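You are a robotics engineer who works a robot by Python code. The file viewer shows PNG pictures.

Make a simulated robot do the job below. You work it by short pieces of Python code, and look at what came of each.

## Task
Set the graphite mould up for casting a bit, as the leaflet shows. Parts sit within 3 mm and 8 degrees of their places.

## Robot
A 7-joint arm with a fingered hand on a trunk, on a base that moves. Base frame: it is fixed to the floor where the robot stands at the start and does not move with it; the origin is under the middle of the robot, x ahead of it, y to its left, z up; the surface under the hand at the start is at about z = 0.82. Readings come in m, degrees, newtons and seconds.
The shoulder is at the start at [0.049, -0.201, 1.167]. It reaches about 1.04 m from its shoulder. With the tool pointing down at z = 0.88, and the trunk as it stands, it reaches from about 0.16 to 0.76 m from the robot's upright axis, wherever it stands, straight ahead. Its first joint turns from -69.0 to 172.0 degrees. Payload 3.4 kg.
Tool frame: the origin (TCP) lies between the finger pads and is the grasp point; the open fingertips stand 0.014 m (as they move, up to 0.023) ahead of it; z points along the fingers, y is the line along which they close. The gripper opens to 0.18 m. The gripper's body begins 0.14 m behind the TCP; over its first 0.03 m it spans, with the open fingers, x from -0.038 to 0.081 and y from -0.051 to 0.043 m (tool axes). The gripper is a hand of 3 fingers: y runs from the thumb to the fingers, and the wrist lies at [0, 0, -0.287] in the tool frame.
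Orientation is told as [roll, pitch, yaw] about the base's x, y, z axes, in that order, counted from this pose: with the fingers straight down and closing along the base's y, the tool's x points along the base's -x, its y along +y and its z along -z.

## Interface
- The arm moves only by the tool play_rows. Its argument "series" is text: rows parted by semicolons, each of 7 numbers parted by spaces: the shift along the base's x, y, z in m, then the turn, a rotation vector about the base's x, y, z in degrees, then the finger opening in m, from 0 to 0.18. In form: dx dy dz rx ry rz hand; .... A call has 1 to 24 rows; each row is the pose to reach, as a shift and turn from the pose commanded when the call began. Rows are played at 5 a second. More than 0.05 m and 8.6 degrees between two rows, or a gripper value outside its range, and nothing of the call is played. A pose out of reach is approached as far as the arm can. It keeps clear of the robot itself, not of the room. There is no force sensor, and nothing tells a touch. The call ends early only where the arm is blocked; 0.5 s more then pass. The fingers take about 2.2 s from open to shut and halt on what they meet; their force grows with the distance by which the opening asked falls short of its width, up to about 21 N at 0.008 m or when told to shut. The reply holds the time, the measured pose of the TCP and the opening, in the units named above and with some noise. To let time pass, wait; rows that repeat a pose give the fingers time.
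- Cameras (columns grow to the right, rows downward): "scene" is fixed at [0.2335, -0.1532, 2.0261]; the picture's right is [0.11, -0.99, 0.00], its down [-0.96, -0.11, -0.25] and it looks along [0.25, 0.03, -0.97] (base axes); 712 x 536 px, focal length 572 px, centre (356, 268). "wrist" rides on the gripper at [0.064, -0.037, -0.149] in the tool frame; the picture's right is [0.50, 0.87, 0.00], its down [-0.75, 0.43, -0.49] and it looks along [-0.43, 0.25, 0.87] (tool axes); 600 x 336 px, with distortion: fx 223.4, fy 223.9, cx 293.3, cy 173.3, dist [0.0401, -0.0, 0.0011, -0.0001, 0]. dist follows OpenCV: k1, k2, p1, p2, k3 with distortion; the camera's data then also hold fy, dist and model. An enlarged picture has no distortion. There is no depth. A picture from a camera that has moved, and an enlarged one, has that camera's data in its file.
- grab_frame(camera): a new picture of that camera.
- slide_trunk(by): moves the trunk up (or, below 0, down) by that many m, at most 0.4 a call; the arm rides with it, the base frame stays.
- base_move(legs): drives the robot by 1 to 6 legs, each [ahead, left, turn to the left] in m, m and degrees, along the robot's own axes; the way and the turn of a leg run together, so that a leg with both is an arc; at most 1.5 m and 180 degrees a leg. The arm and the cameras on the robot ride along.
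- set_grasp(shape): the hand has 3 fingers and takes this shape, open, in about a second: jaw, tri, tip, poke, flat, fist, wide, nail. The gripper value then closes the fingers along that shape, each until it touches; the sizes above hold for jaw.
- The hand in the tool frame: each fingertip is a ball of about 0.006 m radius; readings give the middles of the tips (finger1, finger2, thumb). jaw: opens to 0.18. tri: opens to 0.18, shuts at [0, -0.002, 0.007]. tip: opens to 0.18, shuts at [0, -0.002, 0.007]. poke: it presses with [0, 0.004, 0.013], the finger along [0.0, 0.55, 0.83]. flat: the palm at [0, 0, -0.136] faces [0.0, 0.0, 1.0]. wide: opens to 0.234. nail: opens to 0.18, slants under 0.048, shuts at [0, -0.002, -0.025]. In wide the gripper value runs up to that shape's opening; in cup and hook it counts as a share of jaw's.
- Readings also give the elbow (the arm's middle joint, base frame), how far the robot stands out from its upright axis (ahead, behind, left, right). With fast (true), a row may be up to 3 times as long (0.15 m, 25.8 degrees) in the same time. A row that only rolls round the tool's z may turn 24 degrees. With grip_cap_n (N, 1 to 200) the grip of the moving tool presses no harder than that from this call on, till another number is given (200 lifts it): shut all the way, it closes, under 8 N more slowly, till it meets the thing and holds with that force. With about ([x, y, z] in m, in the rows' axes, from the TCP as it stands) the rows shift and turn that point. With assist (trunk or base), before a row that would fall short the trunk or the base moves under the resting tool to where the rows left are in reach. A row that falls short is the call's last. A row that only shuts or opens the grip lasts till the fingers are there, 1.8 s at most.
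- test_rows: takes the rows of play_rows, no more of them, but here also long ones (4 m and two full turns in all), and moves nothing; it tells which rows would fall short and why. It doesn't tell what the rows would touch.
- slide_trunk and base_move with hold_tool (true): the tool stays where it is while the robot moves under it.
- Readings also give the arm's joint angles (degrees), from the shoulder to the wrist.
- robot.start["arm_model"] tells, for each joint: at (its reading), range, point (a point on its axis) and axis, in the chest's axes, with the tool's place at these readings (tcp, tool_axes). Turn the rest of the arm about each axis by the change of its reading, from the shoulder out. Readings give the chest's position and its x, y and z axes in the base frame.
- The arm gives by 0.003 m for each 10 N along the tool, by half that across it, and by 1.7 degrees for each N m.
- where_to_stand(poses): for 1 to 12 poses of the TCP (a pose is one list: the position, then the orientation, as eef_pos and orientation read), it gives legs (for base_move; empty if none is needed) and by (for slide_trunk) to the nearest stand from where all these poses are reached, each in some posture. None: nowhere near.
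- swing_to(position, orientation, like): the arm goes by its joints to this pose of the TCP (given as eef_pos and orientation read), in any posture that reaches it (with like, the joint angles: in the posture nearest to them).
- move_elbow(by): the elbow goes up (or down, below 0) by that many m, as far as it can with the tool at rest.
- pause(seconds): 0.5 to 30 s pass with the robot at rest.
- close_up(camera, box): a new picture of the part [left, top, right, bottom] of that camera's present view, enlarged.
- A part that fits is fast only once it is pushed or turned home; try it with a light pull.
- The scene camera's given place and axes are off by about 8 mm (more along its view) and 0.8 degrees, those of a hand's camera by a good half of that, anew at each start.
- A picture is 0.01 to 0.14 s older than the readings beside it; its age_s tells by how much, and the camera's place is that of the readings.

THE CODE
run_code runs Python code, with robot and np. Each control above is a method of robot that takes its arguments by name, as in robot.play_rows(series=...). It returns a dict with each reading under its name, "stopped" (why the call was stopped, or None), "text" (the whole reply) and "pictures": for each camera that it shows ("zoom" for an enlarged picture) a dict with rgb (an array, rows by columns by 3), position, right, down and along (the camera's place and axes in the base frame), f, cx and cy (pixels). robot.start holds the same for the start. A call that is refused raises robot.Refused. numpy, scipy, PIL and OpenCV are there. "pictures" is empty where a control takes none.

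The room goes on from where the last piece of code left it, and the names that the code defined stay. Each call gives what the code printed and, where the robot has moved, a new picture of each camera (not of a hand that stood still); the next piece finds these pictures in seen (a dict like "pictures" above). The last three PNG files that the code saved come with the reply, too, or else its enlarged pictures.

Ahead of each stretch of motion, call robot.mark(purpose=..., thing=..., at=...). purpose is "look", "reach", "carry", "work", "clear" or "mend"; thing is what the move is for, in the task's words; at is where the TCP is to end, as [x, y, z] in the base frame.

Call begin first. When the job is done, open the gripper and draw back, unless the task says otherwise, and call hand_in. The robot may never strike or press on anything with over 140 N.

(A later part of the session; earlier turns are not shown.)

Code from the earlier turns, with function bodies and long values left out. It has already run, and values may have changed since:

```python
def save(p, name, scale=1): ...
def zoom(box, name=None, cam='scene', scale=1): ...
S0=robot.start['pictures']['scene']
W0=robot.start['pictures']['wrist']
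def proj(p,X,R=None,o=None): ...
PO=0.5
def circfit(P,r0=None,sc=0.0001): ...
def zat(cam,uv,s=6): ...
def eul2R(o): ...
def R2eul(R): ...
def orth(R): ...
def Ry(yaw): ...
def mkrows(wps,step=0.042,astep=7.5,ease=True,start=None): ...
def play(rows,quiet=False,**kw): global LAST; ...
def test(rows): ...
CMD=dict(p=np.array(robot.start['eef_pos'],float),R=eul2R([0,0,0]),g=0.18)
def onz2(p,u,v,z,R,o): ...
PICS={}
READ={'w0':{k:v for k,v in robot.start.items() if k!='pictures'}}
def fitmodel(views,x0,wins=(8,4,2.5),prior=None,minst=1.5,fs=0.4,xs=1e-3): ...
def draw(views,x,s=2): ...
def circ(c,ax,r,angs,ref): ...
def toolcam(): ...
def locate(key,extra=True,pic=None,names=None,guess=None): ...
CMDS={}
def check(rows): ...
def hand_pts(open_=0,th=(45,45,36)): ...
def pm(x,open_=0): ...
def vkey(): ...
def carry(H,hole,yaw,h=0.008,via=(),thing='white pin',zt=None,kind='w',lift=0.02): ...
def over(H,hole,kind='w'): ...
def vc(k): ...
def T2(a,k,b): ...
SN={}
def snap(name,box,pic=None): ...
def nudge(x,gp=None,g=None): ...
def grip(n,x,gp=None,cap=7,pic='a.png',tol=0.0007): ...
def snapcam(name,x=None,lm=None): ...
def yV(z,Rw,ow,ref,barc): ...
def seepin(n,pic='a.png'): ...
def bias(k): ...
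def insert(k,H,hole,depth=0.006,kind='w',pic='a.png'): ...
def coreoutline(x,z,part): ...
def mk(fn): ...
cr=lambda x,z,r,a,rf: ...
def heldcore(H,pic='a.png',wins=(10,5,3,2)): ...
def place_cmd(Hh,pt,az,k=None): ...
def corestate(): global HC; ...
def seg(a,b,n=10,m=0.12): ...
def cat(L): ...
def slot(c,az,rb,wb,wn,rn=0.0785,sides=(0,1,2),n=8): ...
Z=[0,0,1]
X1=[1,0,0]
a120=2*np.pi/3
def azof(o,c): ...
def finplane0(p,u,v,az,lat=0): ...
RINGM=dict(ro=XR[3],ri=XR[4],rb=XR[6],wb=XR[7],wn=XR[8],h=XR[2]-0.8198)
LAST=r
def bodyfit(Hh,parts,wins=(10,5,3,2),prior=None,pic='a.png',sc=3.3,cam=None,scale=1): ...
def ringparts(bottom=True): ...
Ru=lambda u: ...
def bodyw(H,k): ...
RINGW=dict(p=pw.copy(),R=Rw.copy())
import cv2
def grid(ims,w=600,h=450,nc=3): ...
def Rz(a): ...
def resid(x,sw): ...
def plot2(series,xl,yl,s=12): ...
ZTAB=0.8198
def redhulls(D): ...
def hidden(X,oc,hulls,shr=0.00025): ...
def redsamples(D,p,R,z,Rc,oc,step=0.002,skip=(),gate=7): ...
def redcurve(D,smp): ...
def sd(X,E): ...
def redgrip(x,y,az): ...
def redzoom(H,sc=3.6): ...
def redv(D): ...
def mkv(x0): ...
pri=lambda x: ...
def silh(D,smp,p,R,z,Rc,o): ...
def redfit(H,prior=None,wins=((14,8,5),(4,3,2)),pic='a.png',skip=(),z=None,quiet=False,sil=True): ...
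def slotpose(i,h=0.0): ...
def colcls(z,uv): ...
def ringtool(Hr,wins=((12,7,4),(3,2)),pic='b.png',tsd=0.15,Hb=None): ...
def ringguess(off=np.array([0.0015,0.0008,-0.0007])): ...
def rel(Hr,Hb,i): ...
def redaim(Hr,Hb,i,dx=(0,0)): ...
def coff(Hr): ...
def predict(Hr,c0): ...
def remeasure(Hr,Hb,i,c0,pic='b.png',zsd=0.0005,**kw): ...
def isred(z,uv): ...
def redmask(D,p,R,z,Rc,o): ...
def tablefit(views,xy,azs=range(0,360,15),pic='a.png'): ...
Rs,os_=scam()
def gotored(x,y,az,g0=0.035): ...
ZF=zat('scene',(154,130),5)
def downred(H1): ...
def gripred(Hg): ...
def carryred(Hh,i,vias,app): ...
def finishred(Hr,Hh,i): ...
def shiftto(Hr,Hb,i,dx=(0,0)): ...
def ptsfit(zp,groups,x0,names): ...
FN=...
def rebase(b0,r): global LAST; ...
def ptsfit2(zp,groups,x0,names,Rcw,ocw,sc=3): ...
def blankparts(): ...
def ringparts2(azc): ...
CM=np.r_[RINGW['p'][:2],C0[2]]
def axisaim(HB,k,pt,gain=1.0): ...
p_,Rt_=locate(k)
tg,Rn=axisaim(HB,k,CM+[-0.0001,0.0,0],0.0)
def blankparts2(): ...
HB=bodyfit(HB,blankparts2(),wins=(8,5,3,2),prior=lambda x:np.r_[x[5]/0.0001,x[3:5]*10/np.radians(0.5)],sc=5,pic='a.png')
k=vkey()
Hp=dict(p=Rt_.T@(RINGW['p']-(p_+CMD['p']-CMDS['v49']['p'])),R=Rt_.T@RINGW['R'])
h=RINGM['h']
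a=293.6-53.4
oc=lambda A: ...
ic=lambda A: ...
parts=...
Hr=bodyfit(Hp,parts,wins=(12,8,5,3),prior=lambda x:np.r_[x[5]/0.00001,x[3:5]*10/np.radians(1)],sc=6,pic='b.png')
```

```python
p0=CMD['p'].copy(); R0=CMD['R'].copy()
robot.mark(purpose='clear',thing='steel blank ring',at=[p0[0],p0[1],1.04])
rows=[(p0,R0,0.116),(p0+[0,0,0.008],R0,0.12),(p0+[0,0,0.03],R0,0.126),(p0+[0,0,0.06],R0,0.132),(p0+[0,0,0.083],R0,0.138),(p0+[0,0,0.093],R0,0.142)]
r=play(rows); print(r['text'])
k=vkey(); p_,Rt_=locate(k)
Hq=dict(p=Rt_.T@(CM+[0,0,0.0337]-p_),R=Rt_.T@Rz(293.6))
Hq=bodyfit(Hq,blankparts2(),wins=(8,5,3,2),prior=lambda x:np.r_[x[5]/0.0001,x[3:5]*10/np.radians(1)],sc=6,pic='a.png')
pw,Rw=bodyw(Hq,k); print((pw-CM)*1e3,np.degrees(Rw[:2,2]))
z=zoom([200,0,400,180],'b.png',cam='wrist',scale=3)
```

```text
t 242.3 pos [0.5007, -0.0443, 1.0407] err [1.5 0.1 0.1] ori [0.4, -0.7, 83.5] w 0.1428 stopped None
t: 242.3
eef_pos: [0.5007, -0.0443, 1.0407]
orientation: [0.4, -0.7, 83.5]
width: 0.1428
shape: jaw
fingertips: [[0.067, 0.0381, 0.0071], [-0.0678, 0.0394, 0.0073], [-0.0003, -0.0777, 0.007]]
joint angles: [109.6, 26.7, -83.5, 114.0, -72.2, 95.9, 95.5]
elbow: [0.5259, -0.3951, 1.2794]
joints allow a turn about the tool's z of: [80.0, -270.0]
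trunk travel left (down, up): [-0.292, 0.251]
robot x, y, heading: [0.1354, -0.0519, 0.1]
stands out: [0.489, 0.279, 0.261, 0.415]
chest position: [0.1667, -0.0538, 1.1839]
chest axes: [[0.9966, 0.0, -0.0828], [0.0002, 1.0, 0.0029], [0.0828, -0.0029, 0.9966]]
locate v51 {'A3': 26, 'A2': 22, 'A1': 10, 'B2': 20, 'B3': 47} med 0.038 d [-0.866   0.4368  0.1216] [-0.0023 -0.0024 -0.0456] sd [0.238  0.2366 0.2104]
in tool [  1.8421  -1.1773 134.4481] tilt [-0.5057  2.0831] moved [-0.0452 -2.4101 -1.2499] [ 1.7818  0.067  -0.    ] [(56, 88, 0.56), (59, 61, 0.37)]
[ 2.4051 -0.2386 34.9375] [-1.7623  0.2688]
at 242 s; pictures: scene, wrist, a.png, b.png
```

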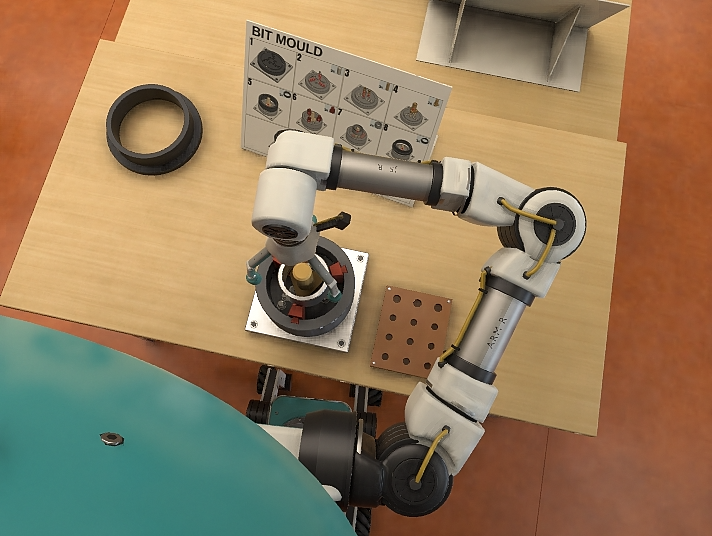

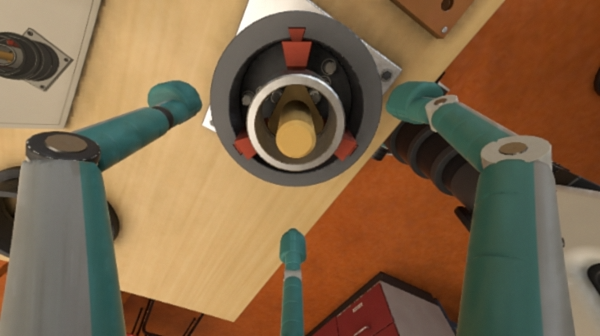

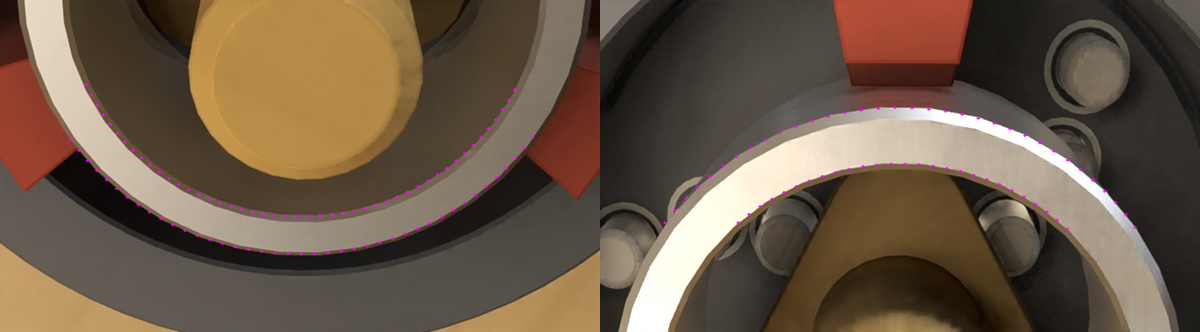

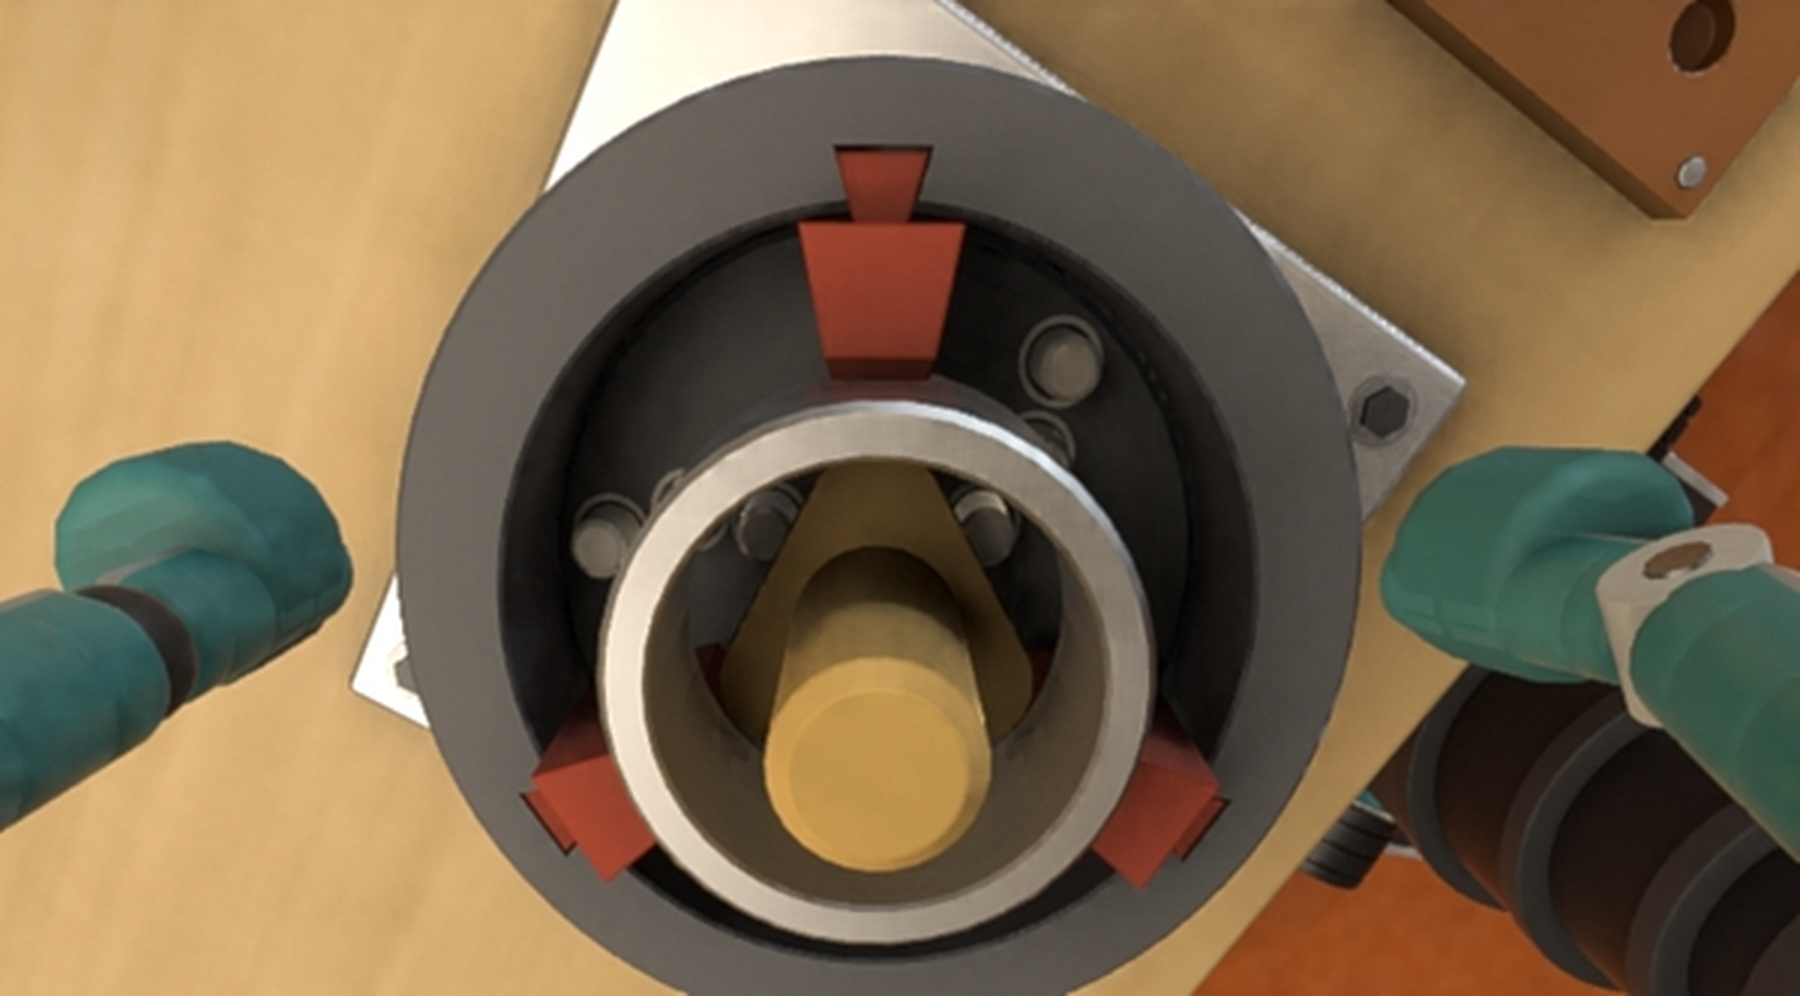

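```python
p0=robot.grab_frame(camera='wrist')['pictures']['wrist']
z=zoom([280,220,480,332],'a.png',cam='wrist',scale=2)
for uv in [(380,273),(437,300),(310,330)]:
    print(uv,[np.round(onz2(p0,*uv,h_,*vc(k)),2) for h_ in (0,0.3,0.6)])
save(S0['rgb'],'b.png',1.5)
for uv in [(150,342),(100,500),(230,530),(0,530)]: print(uv,np.round(onz2(S0,*uv,0,Rs,os_),2))
```

```text
(380, 273) [array([-0.75,  1.07,  0.  ]), array([-0.42,  0.77,  0.3 ]), array([-0.1 ,  0.47,  0.6 ])]
(437, 300) [array([-1.38,  1.16,  0.  ]), array([-0.9 ,  0.84,  0.3 ]), array([-0.41,  0.51,  0.6 ])]
(310, 330) [array([-0.61,  2.07,  0.  ]), array([-0.32,  1.52,  0.3 ]), array([-0.03,  0.96,  0.6 ])]
(150, 342) [0.44 0.57 0.  ]
(100, 500) [-0.1   0.63  0.  ]
(230, 530) [-0.14  0.19  0.  ]
(0, 530) [-0.22  0.93  0.  ]
at 242 s; pictures: a.png, b.png
```

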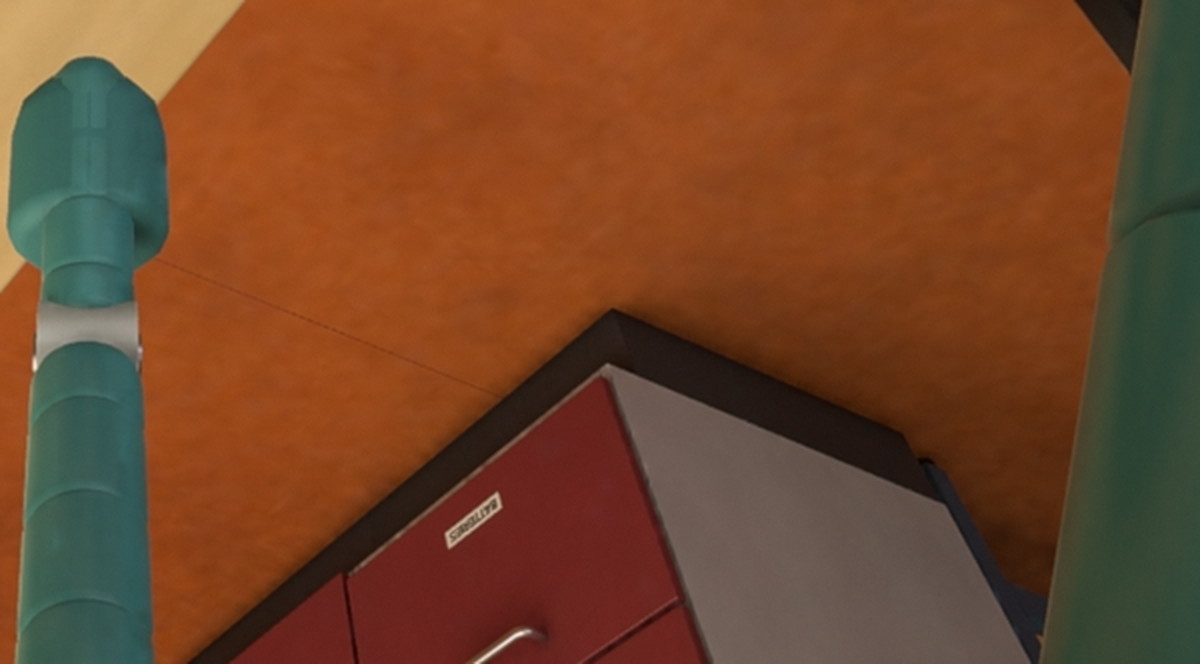

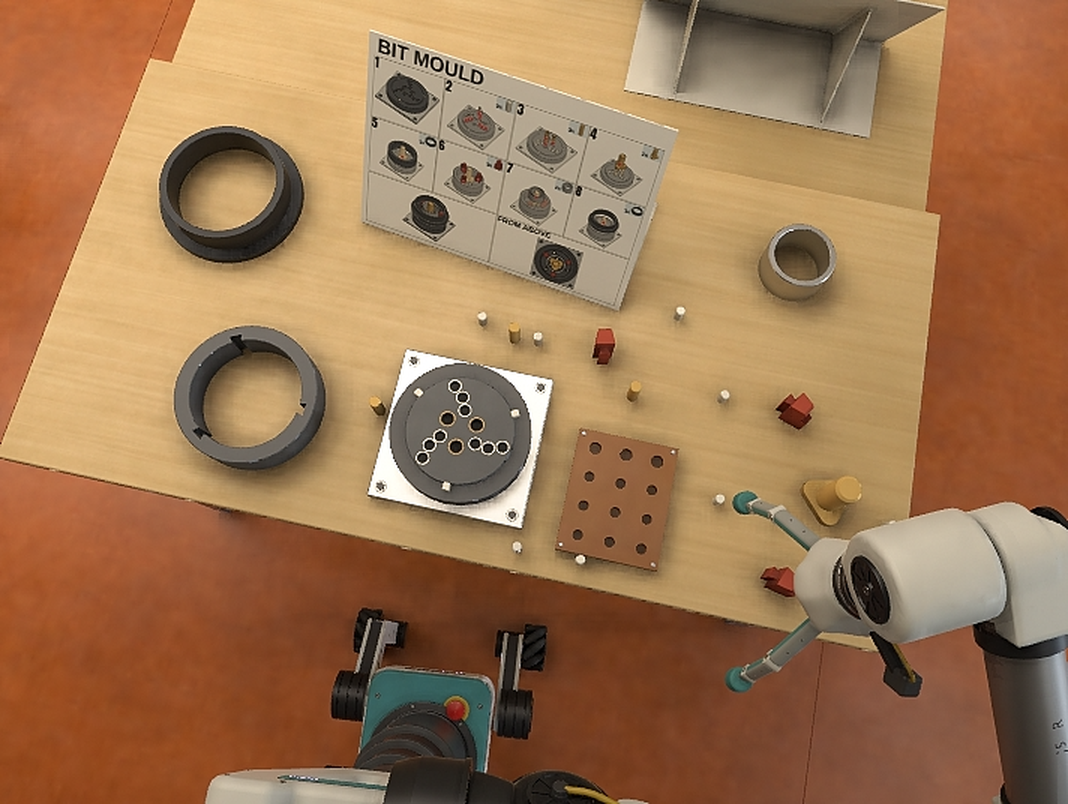

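```python
robot.mark(purpose='reach',thing='funnel ring',at=[FN['x'],FN['y'],0.85])
b0=np.array(LAST['robot x, y, heading'])
r=robot.base_move(legs=[[0.04,0.29,22]]); print(r['text']); rebase(b0,r)
```

```text
t: 244.9
eef_pos: [0.4571, 0.3779, 1.0413]
orientation: [0.3, -0.6, 105.2]
width: 0.1428
shape: jaw
fingertips: [[0.067, 0.0381, 0.0071], [-0.0678, 0.0394, 0.0073], [-0.0003, -0.0777, 0.007]]
joint angles: [109.6, 26.7, -83.5, 114.0, -72.2, 95.9, 95.6]
elbow: [0.6122, 0.0575, 1.2795]
trunk travel left (down, up): [-0.292, 0.251]
robot x, y, heading: [0.1236, 0.236, 21.7]
stands out: [0.489, 0.281, 0.255, 0.415]
chest position: [0.1503, 0.2448, 1.1857]
chest axes: [[0.926, 0.3683, -0.0829], [-0.3694, 0.9293, 0.0027], [0.078, 0.0281, 0.9966]]
[0.4591 0.3769 1.0406] [  0.1921  -0.7637 105.2013]
at 245 s; pictures: scene, wrist
```

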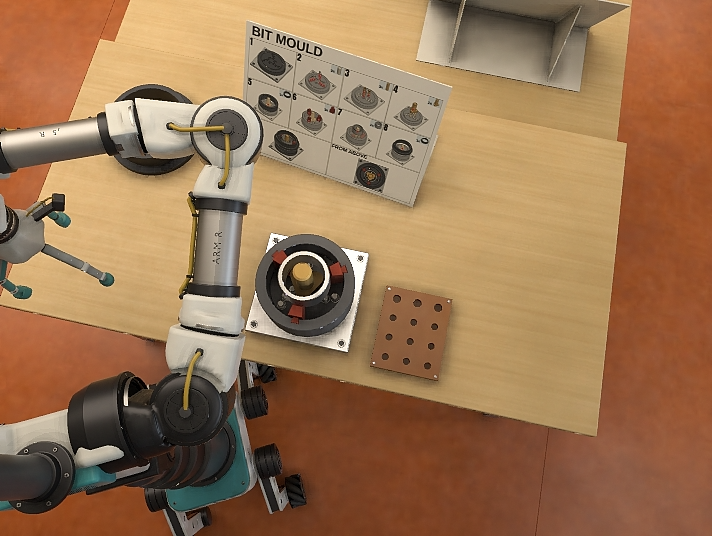

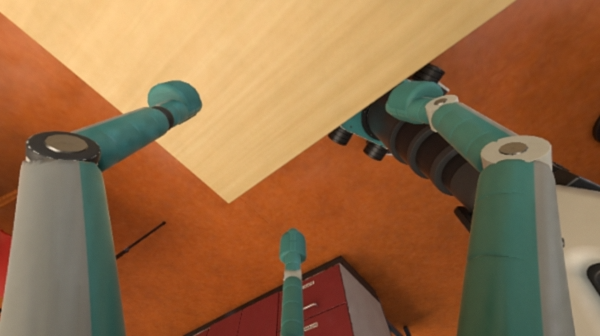

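```python
ZM2=zat('scene',(305,285),4.5); save(ZM2,'b.png',1.5)
p0=CMD['p'].copy(); R0=CMD['R'].copy(); Rg=Ry(105.2)
F=np.array([FN['x'],FN['y']])
print(test([(np.r_[F,0.96],Rg,0.18),(np.r_[F,0.845],Rg,0.18),(np.r_[F,0.92],Rg,0.18),(np.array([0.70,0.28,1.0]),Rg,0.18),(np.array([0.56,0.09,1.07]),Rg,0.18),(np.array([0.498,-0.044,1.07]),Rg,0.18),(np.array([0.498,-0.044,0.94]),Rg,0.18)]))
tg=np.r_[F,0.95]
rows=mkrows([(p0+(tg-p0)*[0.5,0.5,0.2],Rg,0.165),(p0+(tg-p0)*[0.85,0.85,0.6],Rg,0.18),(tg,Rg,0.18,0.03)]); check(rows)
r=play(rows); print(r['joint angles'])
r=robot.set_grasp(shape='wide'); CMD['g']=0.234; LAST=r; print(r['eef_pos'],r['width'],r['fingertips'])
z=zoom([190,20,400,230],'a.png',cam='wrist',scale=3)
```

```text
every row is in reach
fingertips at the last pose, as now bent (base frame): [[0.477, -0.118, 0.933], [0.441, 0.011, 0.933], [0.572, -0.023, 0.933]]
t 247.7 pos [0.8366, 0.3577, 0.9518] err [-1.   2.2  1.8] ori [0.3, 0.2, 105.4] w 0.1794 stopped None
[100.2, 25.8, -91.0, 53.2, -87.2, 94.3, 33.7]
[0.837, 0.3564, 0.9505] 0.2334 [[0.1072, 0.0608, -0.01], [-0.1084, 0.0624, -0.01], [0.0004, -0.1241, -0.0089]]
at 249 s; pictures: scene, wrist, b.png, a.png
```

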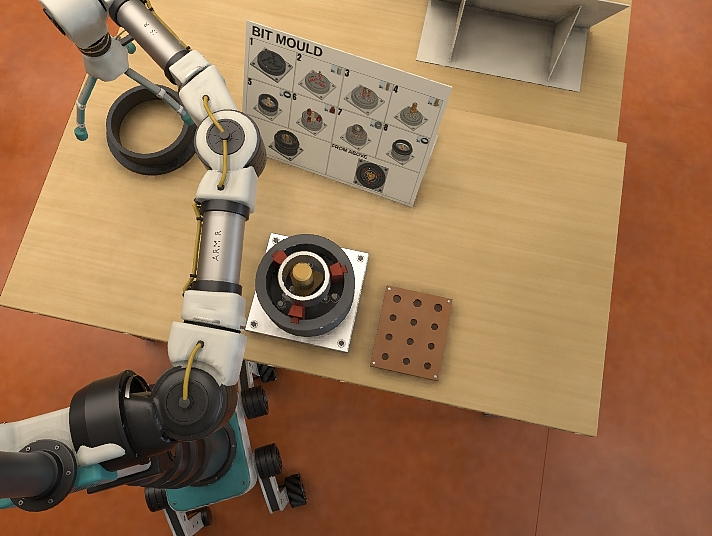

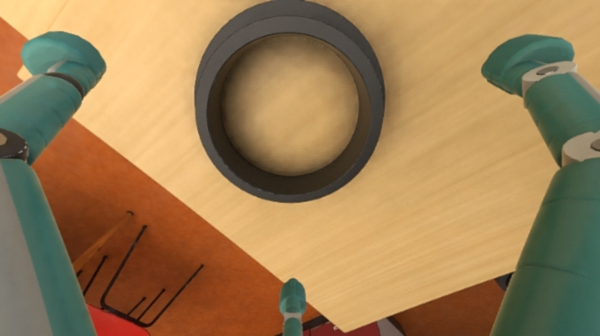

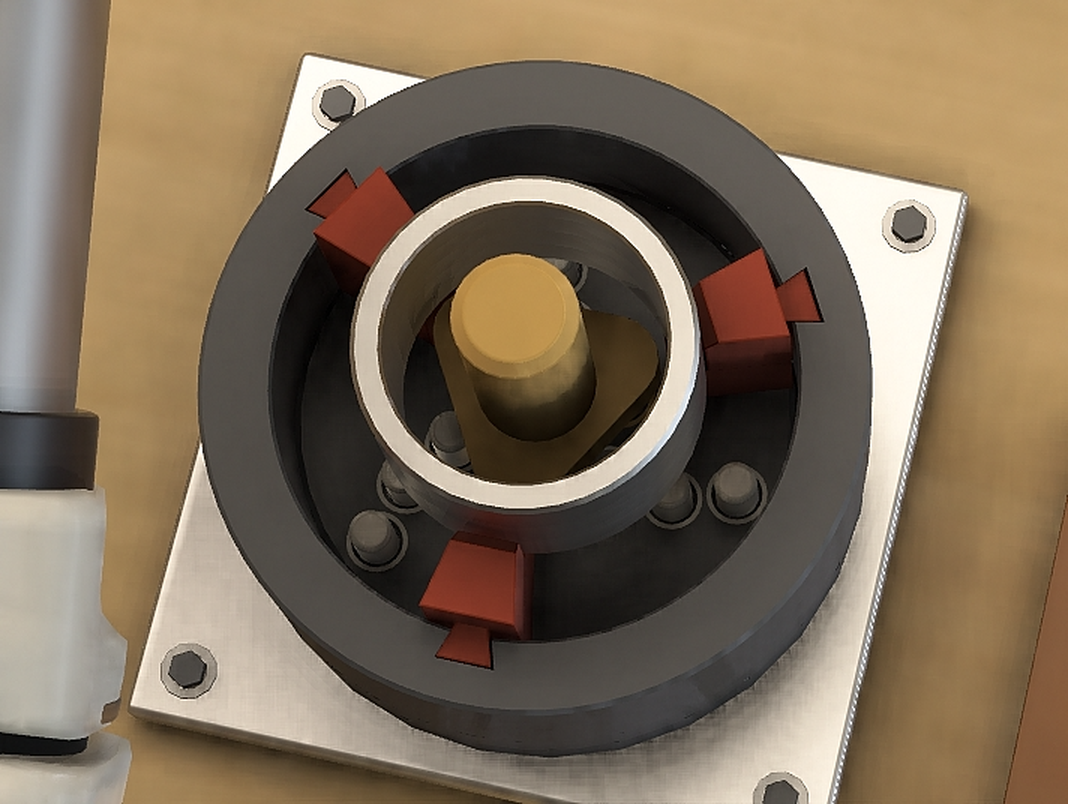

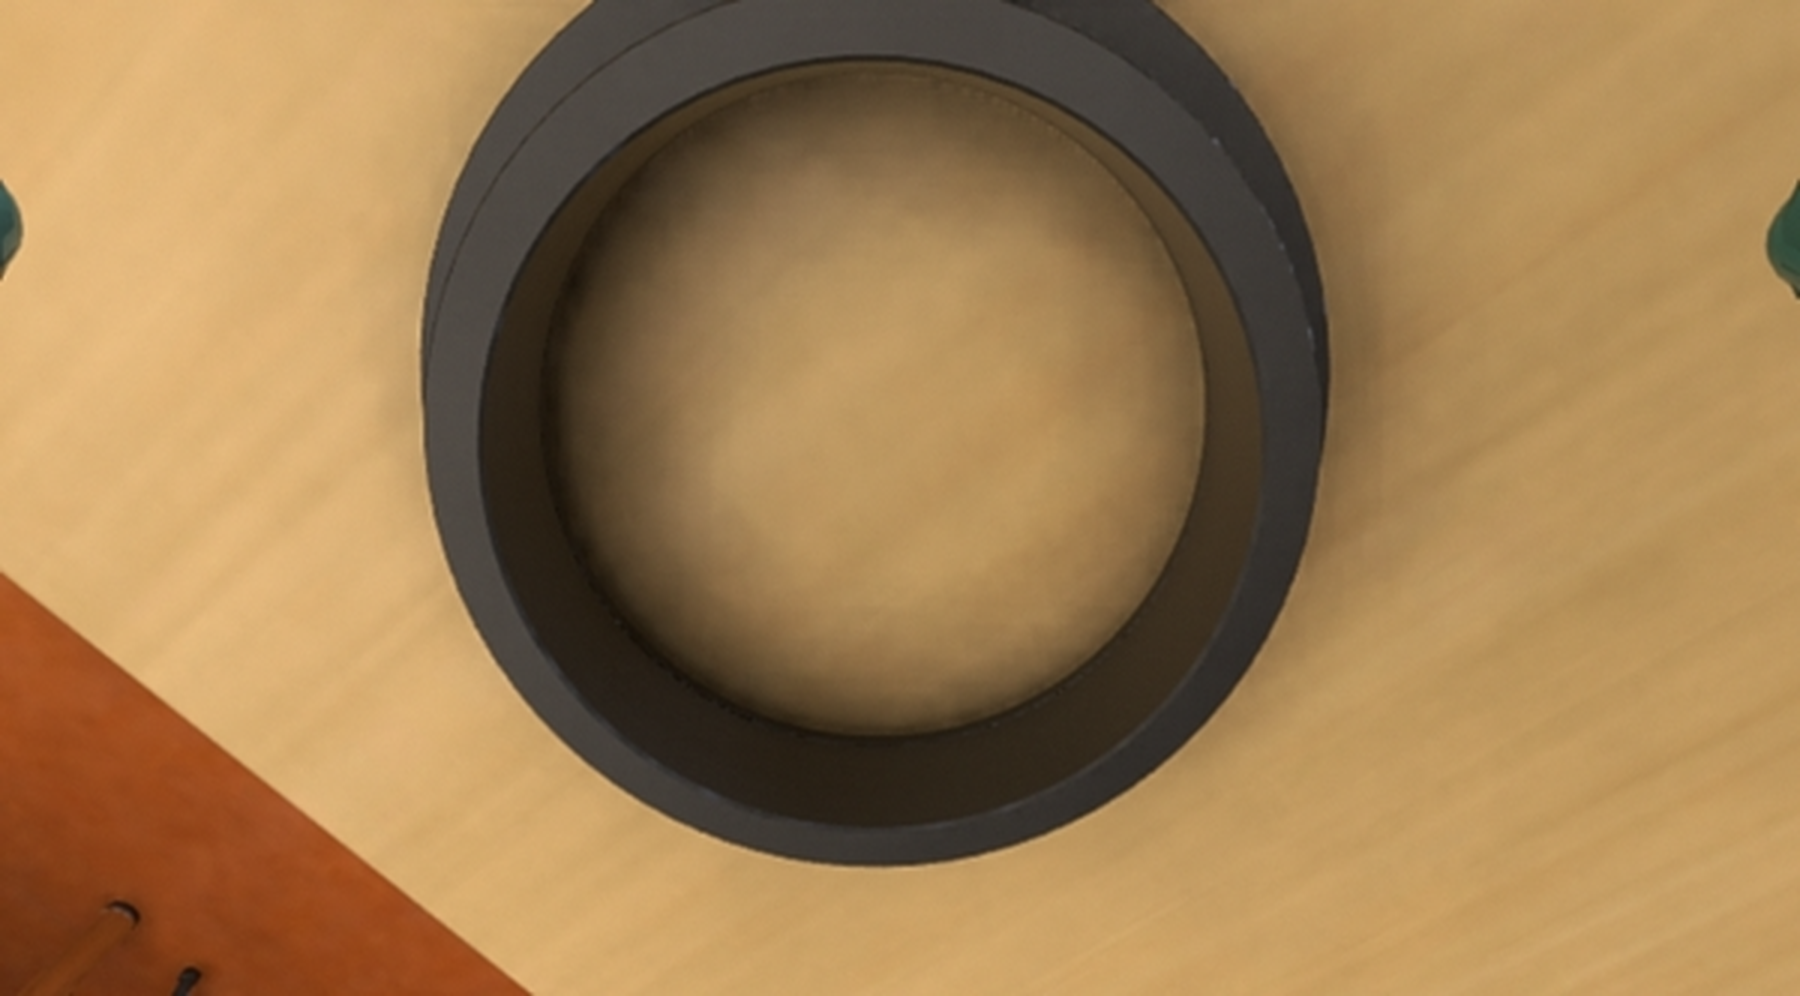

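```python
zw=zoom([185,0,395,208],None,cam='wrist'); SN['fun_b']=dict(z=zw)
Rt=orth(0.5*CMD['R']+0.5*eul2R(LAST['orientation'])); pt=np.array([0.8362,0.3565,0.9510]); Rc,oc_=toolcam(); Rcw=Rt@Rc; ocw=pt+Rt@oc_
FNN=['x','y','ro','ri','h','rf','hf','hi']
azs=np.degrees(np.arctan2(os_[1]-F[1],os_[0]-F[0])); azw=105.2+210
def fc(kind,A,az,off):
    def fn(x):
        P=dict(zip(FNN,x)); c=np.array([P['x'],P['y'],ZTAB])+(x[8:11] if off else 0)
        r_,z_={'to':(P['ro'],P['h']-0.001),'ti':(P['ri'],P['h']-0.001),'ft':(P['rf'],P['hf']),'fb':(P['rf'],0.0),'bi':(P['ri'],P['hi'])}[kind]
        return circ(c+[0,0,z_],Z,r_,az+np.array(A,float),X1)
    return fn
Vw=[(ZF,Rs,os_,fc('to',np.arange(135,226,2),azs,0)),(ZF,Rs,os_,fc('ti',np.arange(-60,61,2),azs,0)),(ZF,Rs,os_,fc('ft',np.r_[100:118:2,243:261:2],azs,0)),(ZF,Rs,os_,fc('fb',np.arange(-70,71,2),azs,0)),(ZF,Rs,os_,fc('bi',np.arange(130,231,2),azs,0)),
    (zw,Rcw,ocw,fc('to',np.arange(100,261,2),azw,1)),(zw,Rcw,ocw,fc('ti',np.arange(-120,121,2),azw,1)),(zw,Rcw,ocw,fc('ft',np.r_[-70:-20:2,20:70:2],azw,1)),(zw,Rcw,ocw,fc('bi',np.r_[-150:-20:2,120:200:2],azw,1))]
x0=np.r_[[FN[n] for n in FNN],0,0,0]
# coarse start for the hand-camera offset
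Xs=[onz2(z,u_/3,v_/3,ZTAB+0.057,Rcw,ocw) for u_,v_ in [(870,58),(480,440),(1262,450),(870,828)]]; print(circfit(np.array(Xs)[:,:2],None) if 0 else np.round(Xs,4))
A_=np.c_[2*np.array(Xs)[:,:2],np.ones(4)]; s_=np.linalg.lstsq(A_,(np.array(Xs)[:,:2]**2).sum(1),rcond=None)[0]; print(s_[:2],np.sqrt(s_[2]+s_[:2]@s_[:2])); x0[8:10]=s_[:2]-F
x,info=fitmodel(Vw,x0,wins=(8,5,3,2),prior=lambda x:np.r_[x[8:10]/0.003,x[10]/0.0002])
print(dict(zip(FNN,np.round(x,4).tolist())),x[8:],info); XF=x
ims=draw(Vw,x,2); save(ims[0],'a.png'); save(ims[1],'b.png')
```

```text
[[0.8973 0.3028 0.8768]
 [0.906  0.4054 0.8768]
 [0.7941 0.2938 0.8768]
 [0.7838 0.4161 0.8768]]
[0.8404 0.3593] 0.08016742554915966
{'x': 0.839, 'y': 0.3568, 'ro': 0.0924, 'ri': 0.0811, 'h': 0.0559, 'rf': 0.1087, 'hf': 0.0134, 'hi': 0.0077} [ 0.0008  0.0034 -0.    ] [(46, 46, 0.04), (61, 61, 0.21), (18, 18, 0.2), (71, 71, 0.02), (46, 51, 0.19), (81, 81, 0.19), (100, 121, 0.54), (50, 50, 0.27), (102, 105, 0.21)]
at 249 s; pictures: a.png, b.png
```

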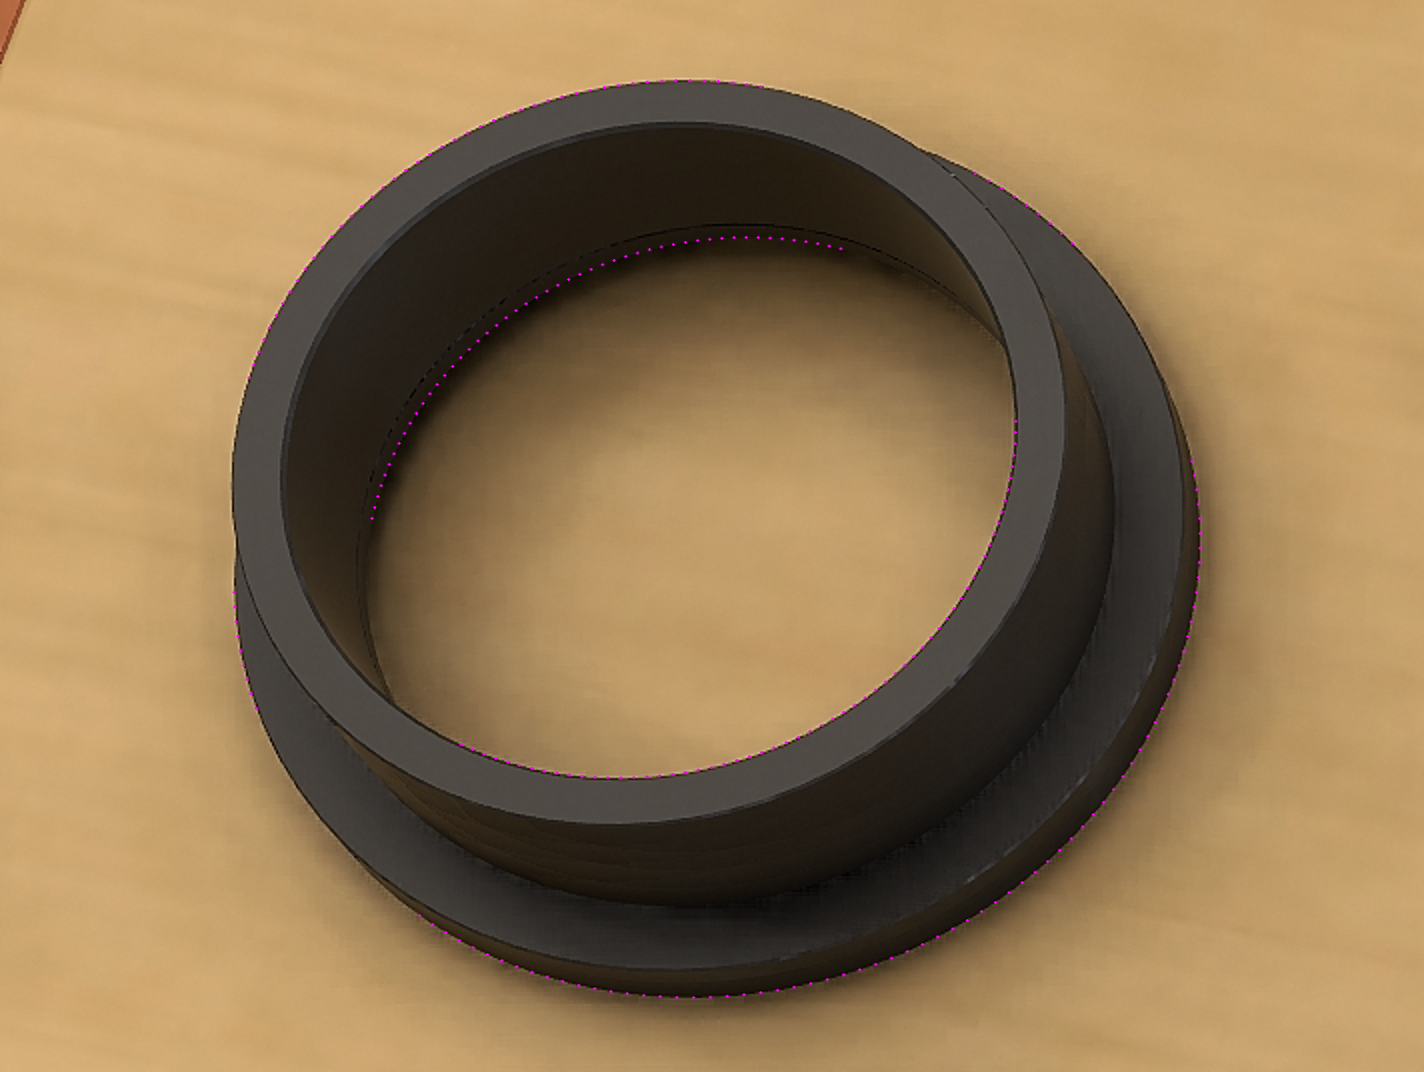

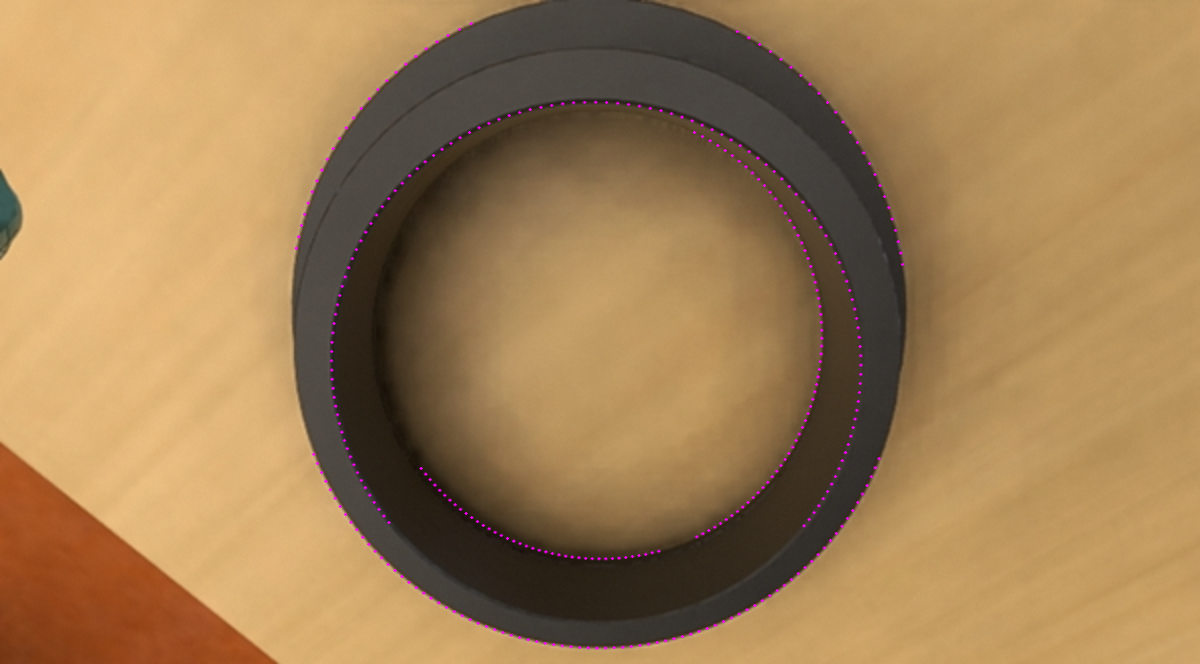

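```python
FM=dict(zip(FNN,XF[:8]))
def prof(p,az,r0=0.07,r1=0.15,z0=-0.075,z1=0.025,res=0.0002):
    e=np.array([np.cos(np.radians(az)),np.sin(np.radians(az)),0]); rr,zz=np.meshgrid(np.arange(r0,r1,res),np.arange(z0,z1,res))
    X=rr.ravel()[:,None]*e+zz.ravel()[:,None]*Z; uv=proj(p,X,Rc,oc_).astype(np.float32).reshape(*rr.shape,2)
    im=cv2.remap(p['rgb'],uv[...,0]-PO,uv[...,1]-PO,cv2.INTER_CUBIC).copy()
    for r_ in np.arange(r0,r1,0.01): cv2.line(im,(int((r_-r0)/res),0),(int((r_-r0)/res),8),(255,255,255)); cv2.putText(im,'%d'%round(r_*1e3),(int((r_-r0)/res),20),0,.4,(255,255,255))
    for z_ in np.arange(-0.07,z1,0.01): cv2.line(im,(0,int((z_-z0)/res)),(8,int((z_-z0)/res)),(255,255,255)); cv2.putText(im,'%d'%round(z_*1e3),(10,int((z_-z0)/res)+4),0,.4,(255,255,255))
    cv2.line(im,(int((0.0924-r0)/res),0),(int((0.0924-r0)/res),500),(255,0,255)); return im
pn=robot.grab_frame(camera='wrist')['pictures']['wrist']
cands={k_:READ[k_]['width'] for k_ in READ if READ[k_].get('width',0)>0.13}; print(cands,W0.keys())
print(READ['v44']['fingertips'])
save(np.vstack([np.hstack([prof(p,az) for p in (pn,PICS['v46'],PICS['v44'],W0)]) for az in (30,-90)]),'a.png')
```

```text
{'w0': 0.1798, 'w1': 0.1798, 'v42': 0.2102, 'v43': 0.2102, 'v44': 0.2101, 'v45': 0.2109, 'v46': 0.2255, 'v51': 0.1428} dict_keys(['position', 'right', 'down', 'along', 'f', 'cx', 'cy', 'fy', 'dist', 'model', 'age_s', 'rgb'])
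[[0.0913, 0.0527, -0.0004], [-0.0892, 0.0535, 0.0013], [0.0002, -0.1019, 0.0016]]
at 249 s; pictures: a.png
```

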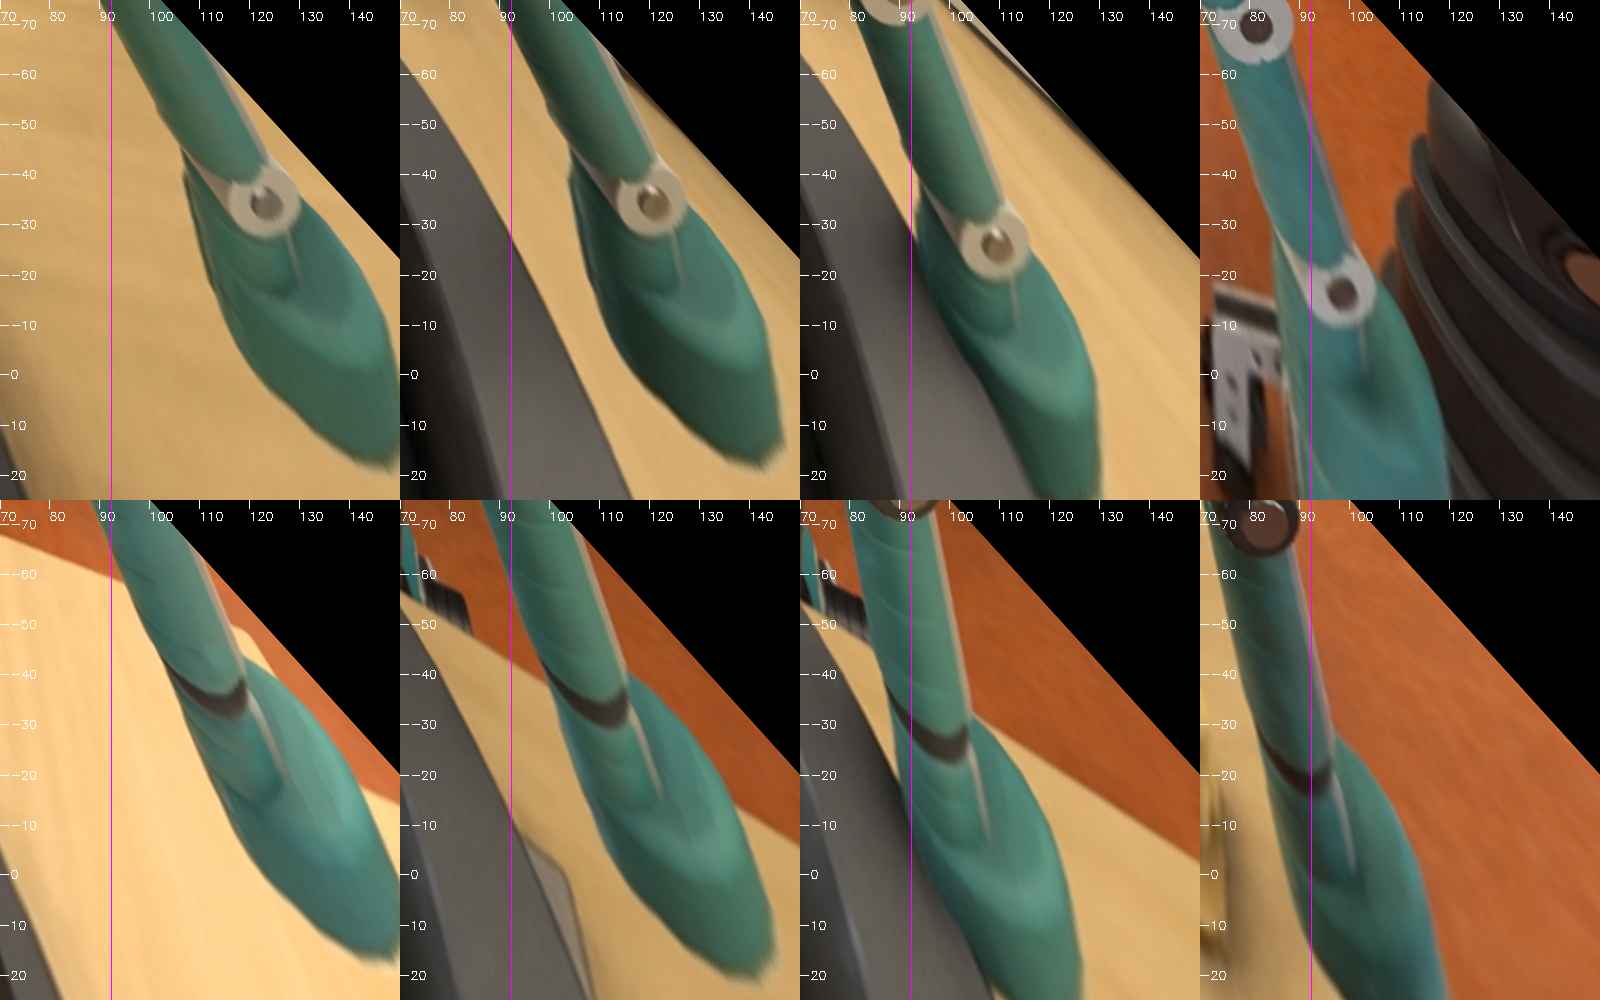

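```python
c_=np.array([XF[0]+XF[8],XF[1]+XF[9]]); tg=np.r_[CMD['p'][:2]+c_-pt[:2],CMD['p'][2]+(ZTAB+FM['h']-0.015-pt[2])]; R0=CMD['R'].copy(); print(tg)
robot.mark(purpose='reach',thing='funnel ring',at=tg.tolist())
play([(tg+[0,0,h],R0,g_) for h,g_ in ((0.072,0.234),(0.046,0.23),(0.023,0.226),(0.008,0.222),(0.001,0.218),(0,0.214))])
def funparts(bot=True):
    Q=FM; h=Q['h']-0.001; c=lambda r_,z_,A:circ([0,0,z_],Z,r_,np.array(A,float),X1)
    P=[c(Q['ro'],h,np.arange(100,166,2)),c(Q['ro'],h,np.arange(195,261,2)),cat([c(Q['ri'],h,np.arange(-50,-4,2))]),cat([c(Q['ri'],h,np.arange(5,51,2))])]
    return P+([c(Q['ri'],Q['hi'],np.arange(140,221,2)),c(Q['rf'],Q['hf'],np.r_[-52:-30:1.5]),c(Q['rf'],Q['hf'],np.r_[31:53:1.5])] if bot else [])
HF=dict(p=np.array([0,0,FM['h']-0.015]),R=Rt.T@Rz(105.2+210))
HF=bodyfit(HF,funparts(),wins=(10,6,3,2),prior=lambda x:np.r_[x[5]/0.00001,x[3:5]*10/np.radians(0.15)],sc=5)
```

```text
[0.8412 0.3592 0.8597]
t 250.5 pos [0.8405, 0.3592, 0.8575] err [-0.7  0.  -2.2] ori [0.2, 0.3, 105.3] w 0.2131 stopped None
in tool [-0.0006 -0.1228 39.1042] tilt [ 0.8354 -0.1032] moved [-0.0006 -0.1228 -1.8073] [-0.1532 -0.6854 -0.    ] [(33, 33, 0.2), (33, 33, 0.2), (13, 23, 0.74), (14, 23, 0.86), (41, 41, 0.2), (15, 15, 0.4), (15, 15, 0.37)]
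at 250 s; pictures: scene, wrist, a.png
```

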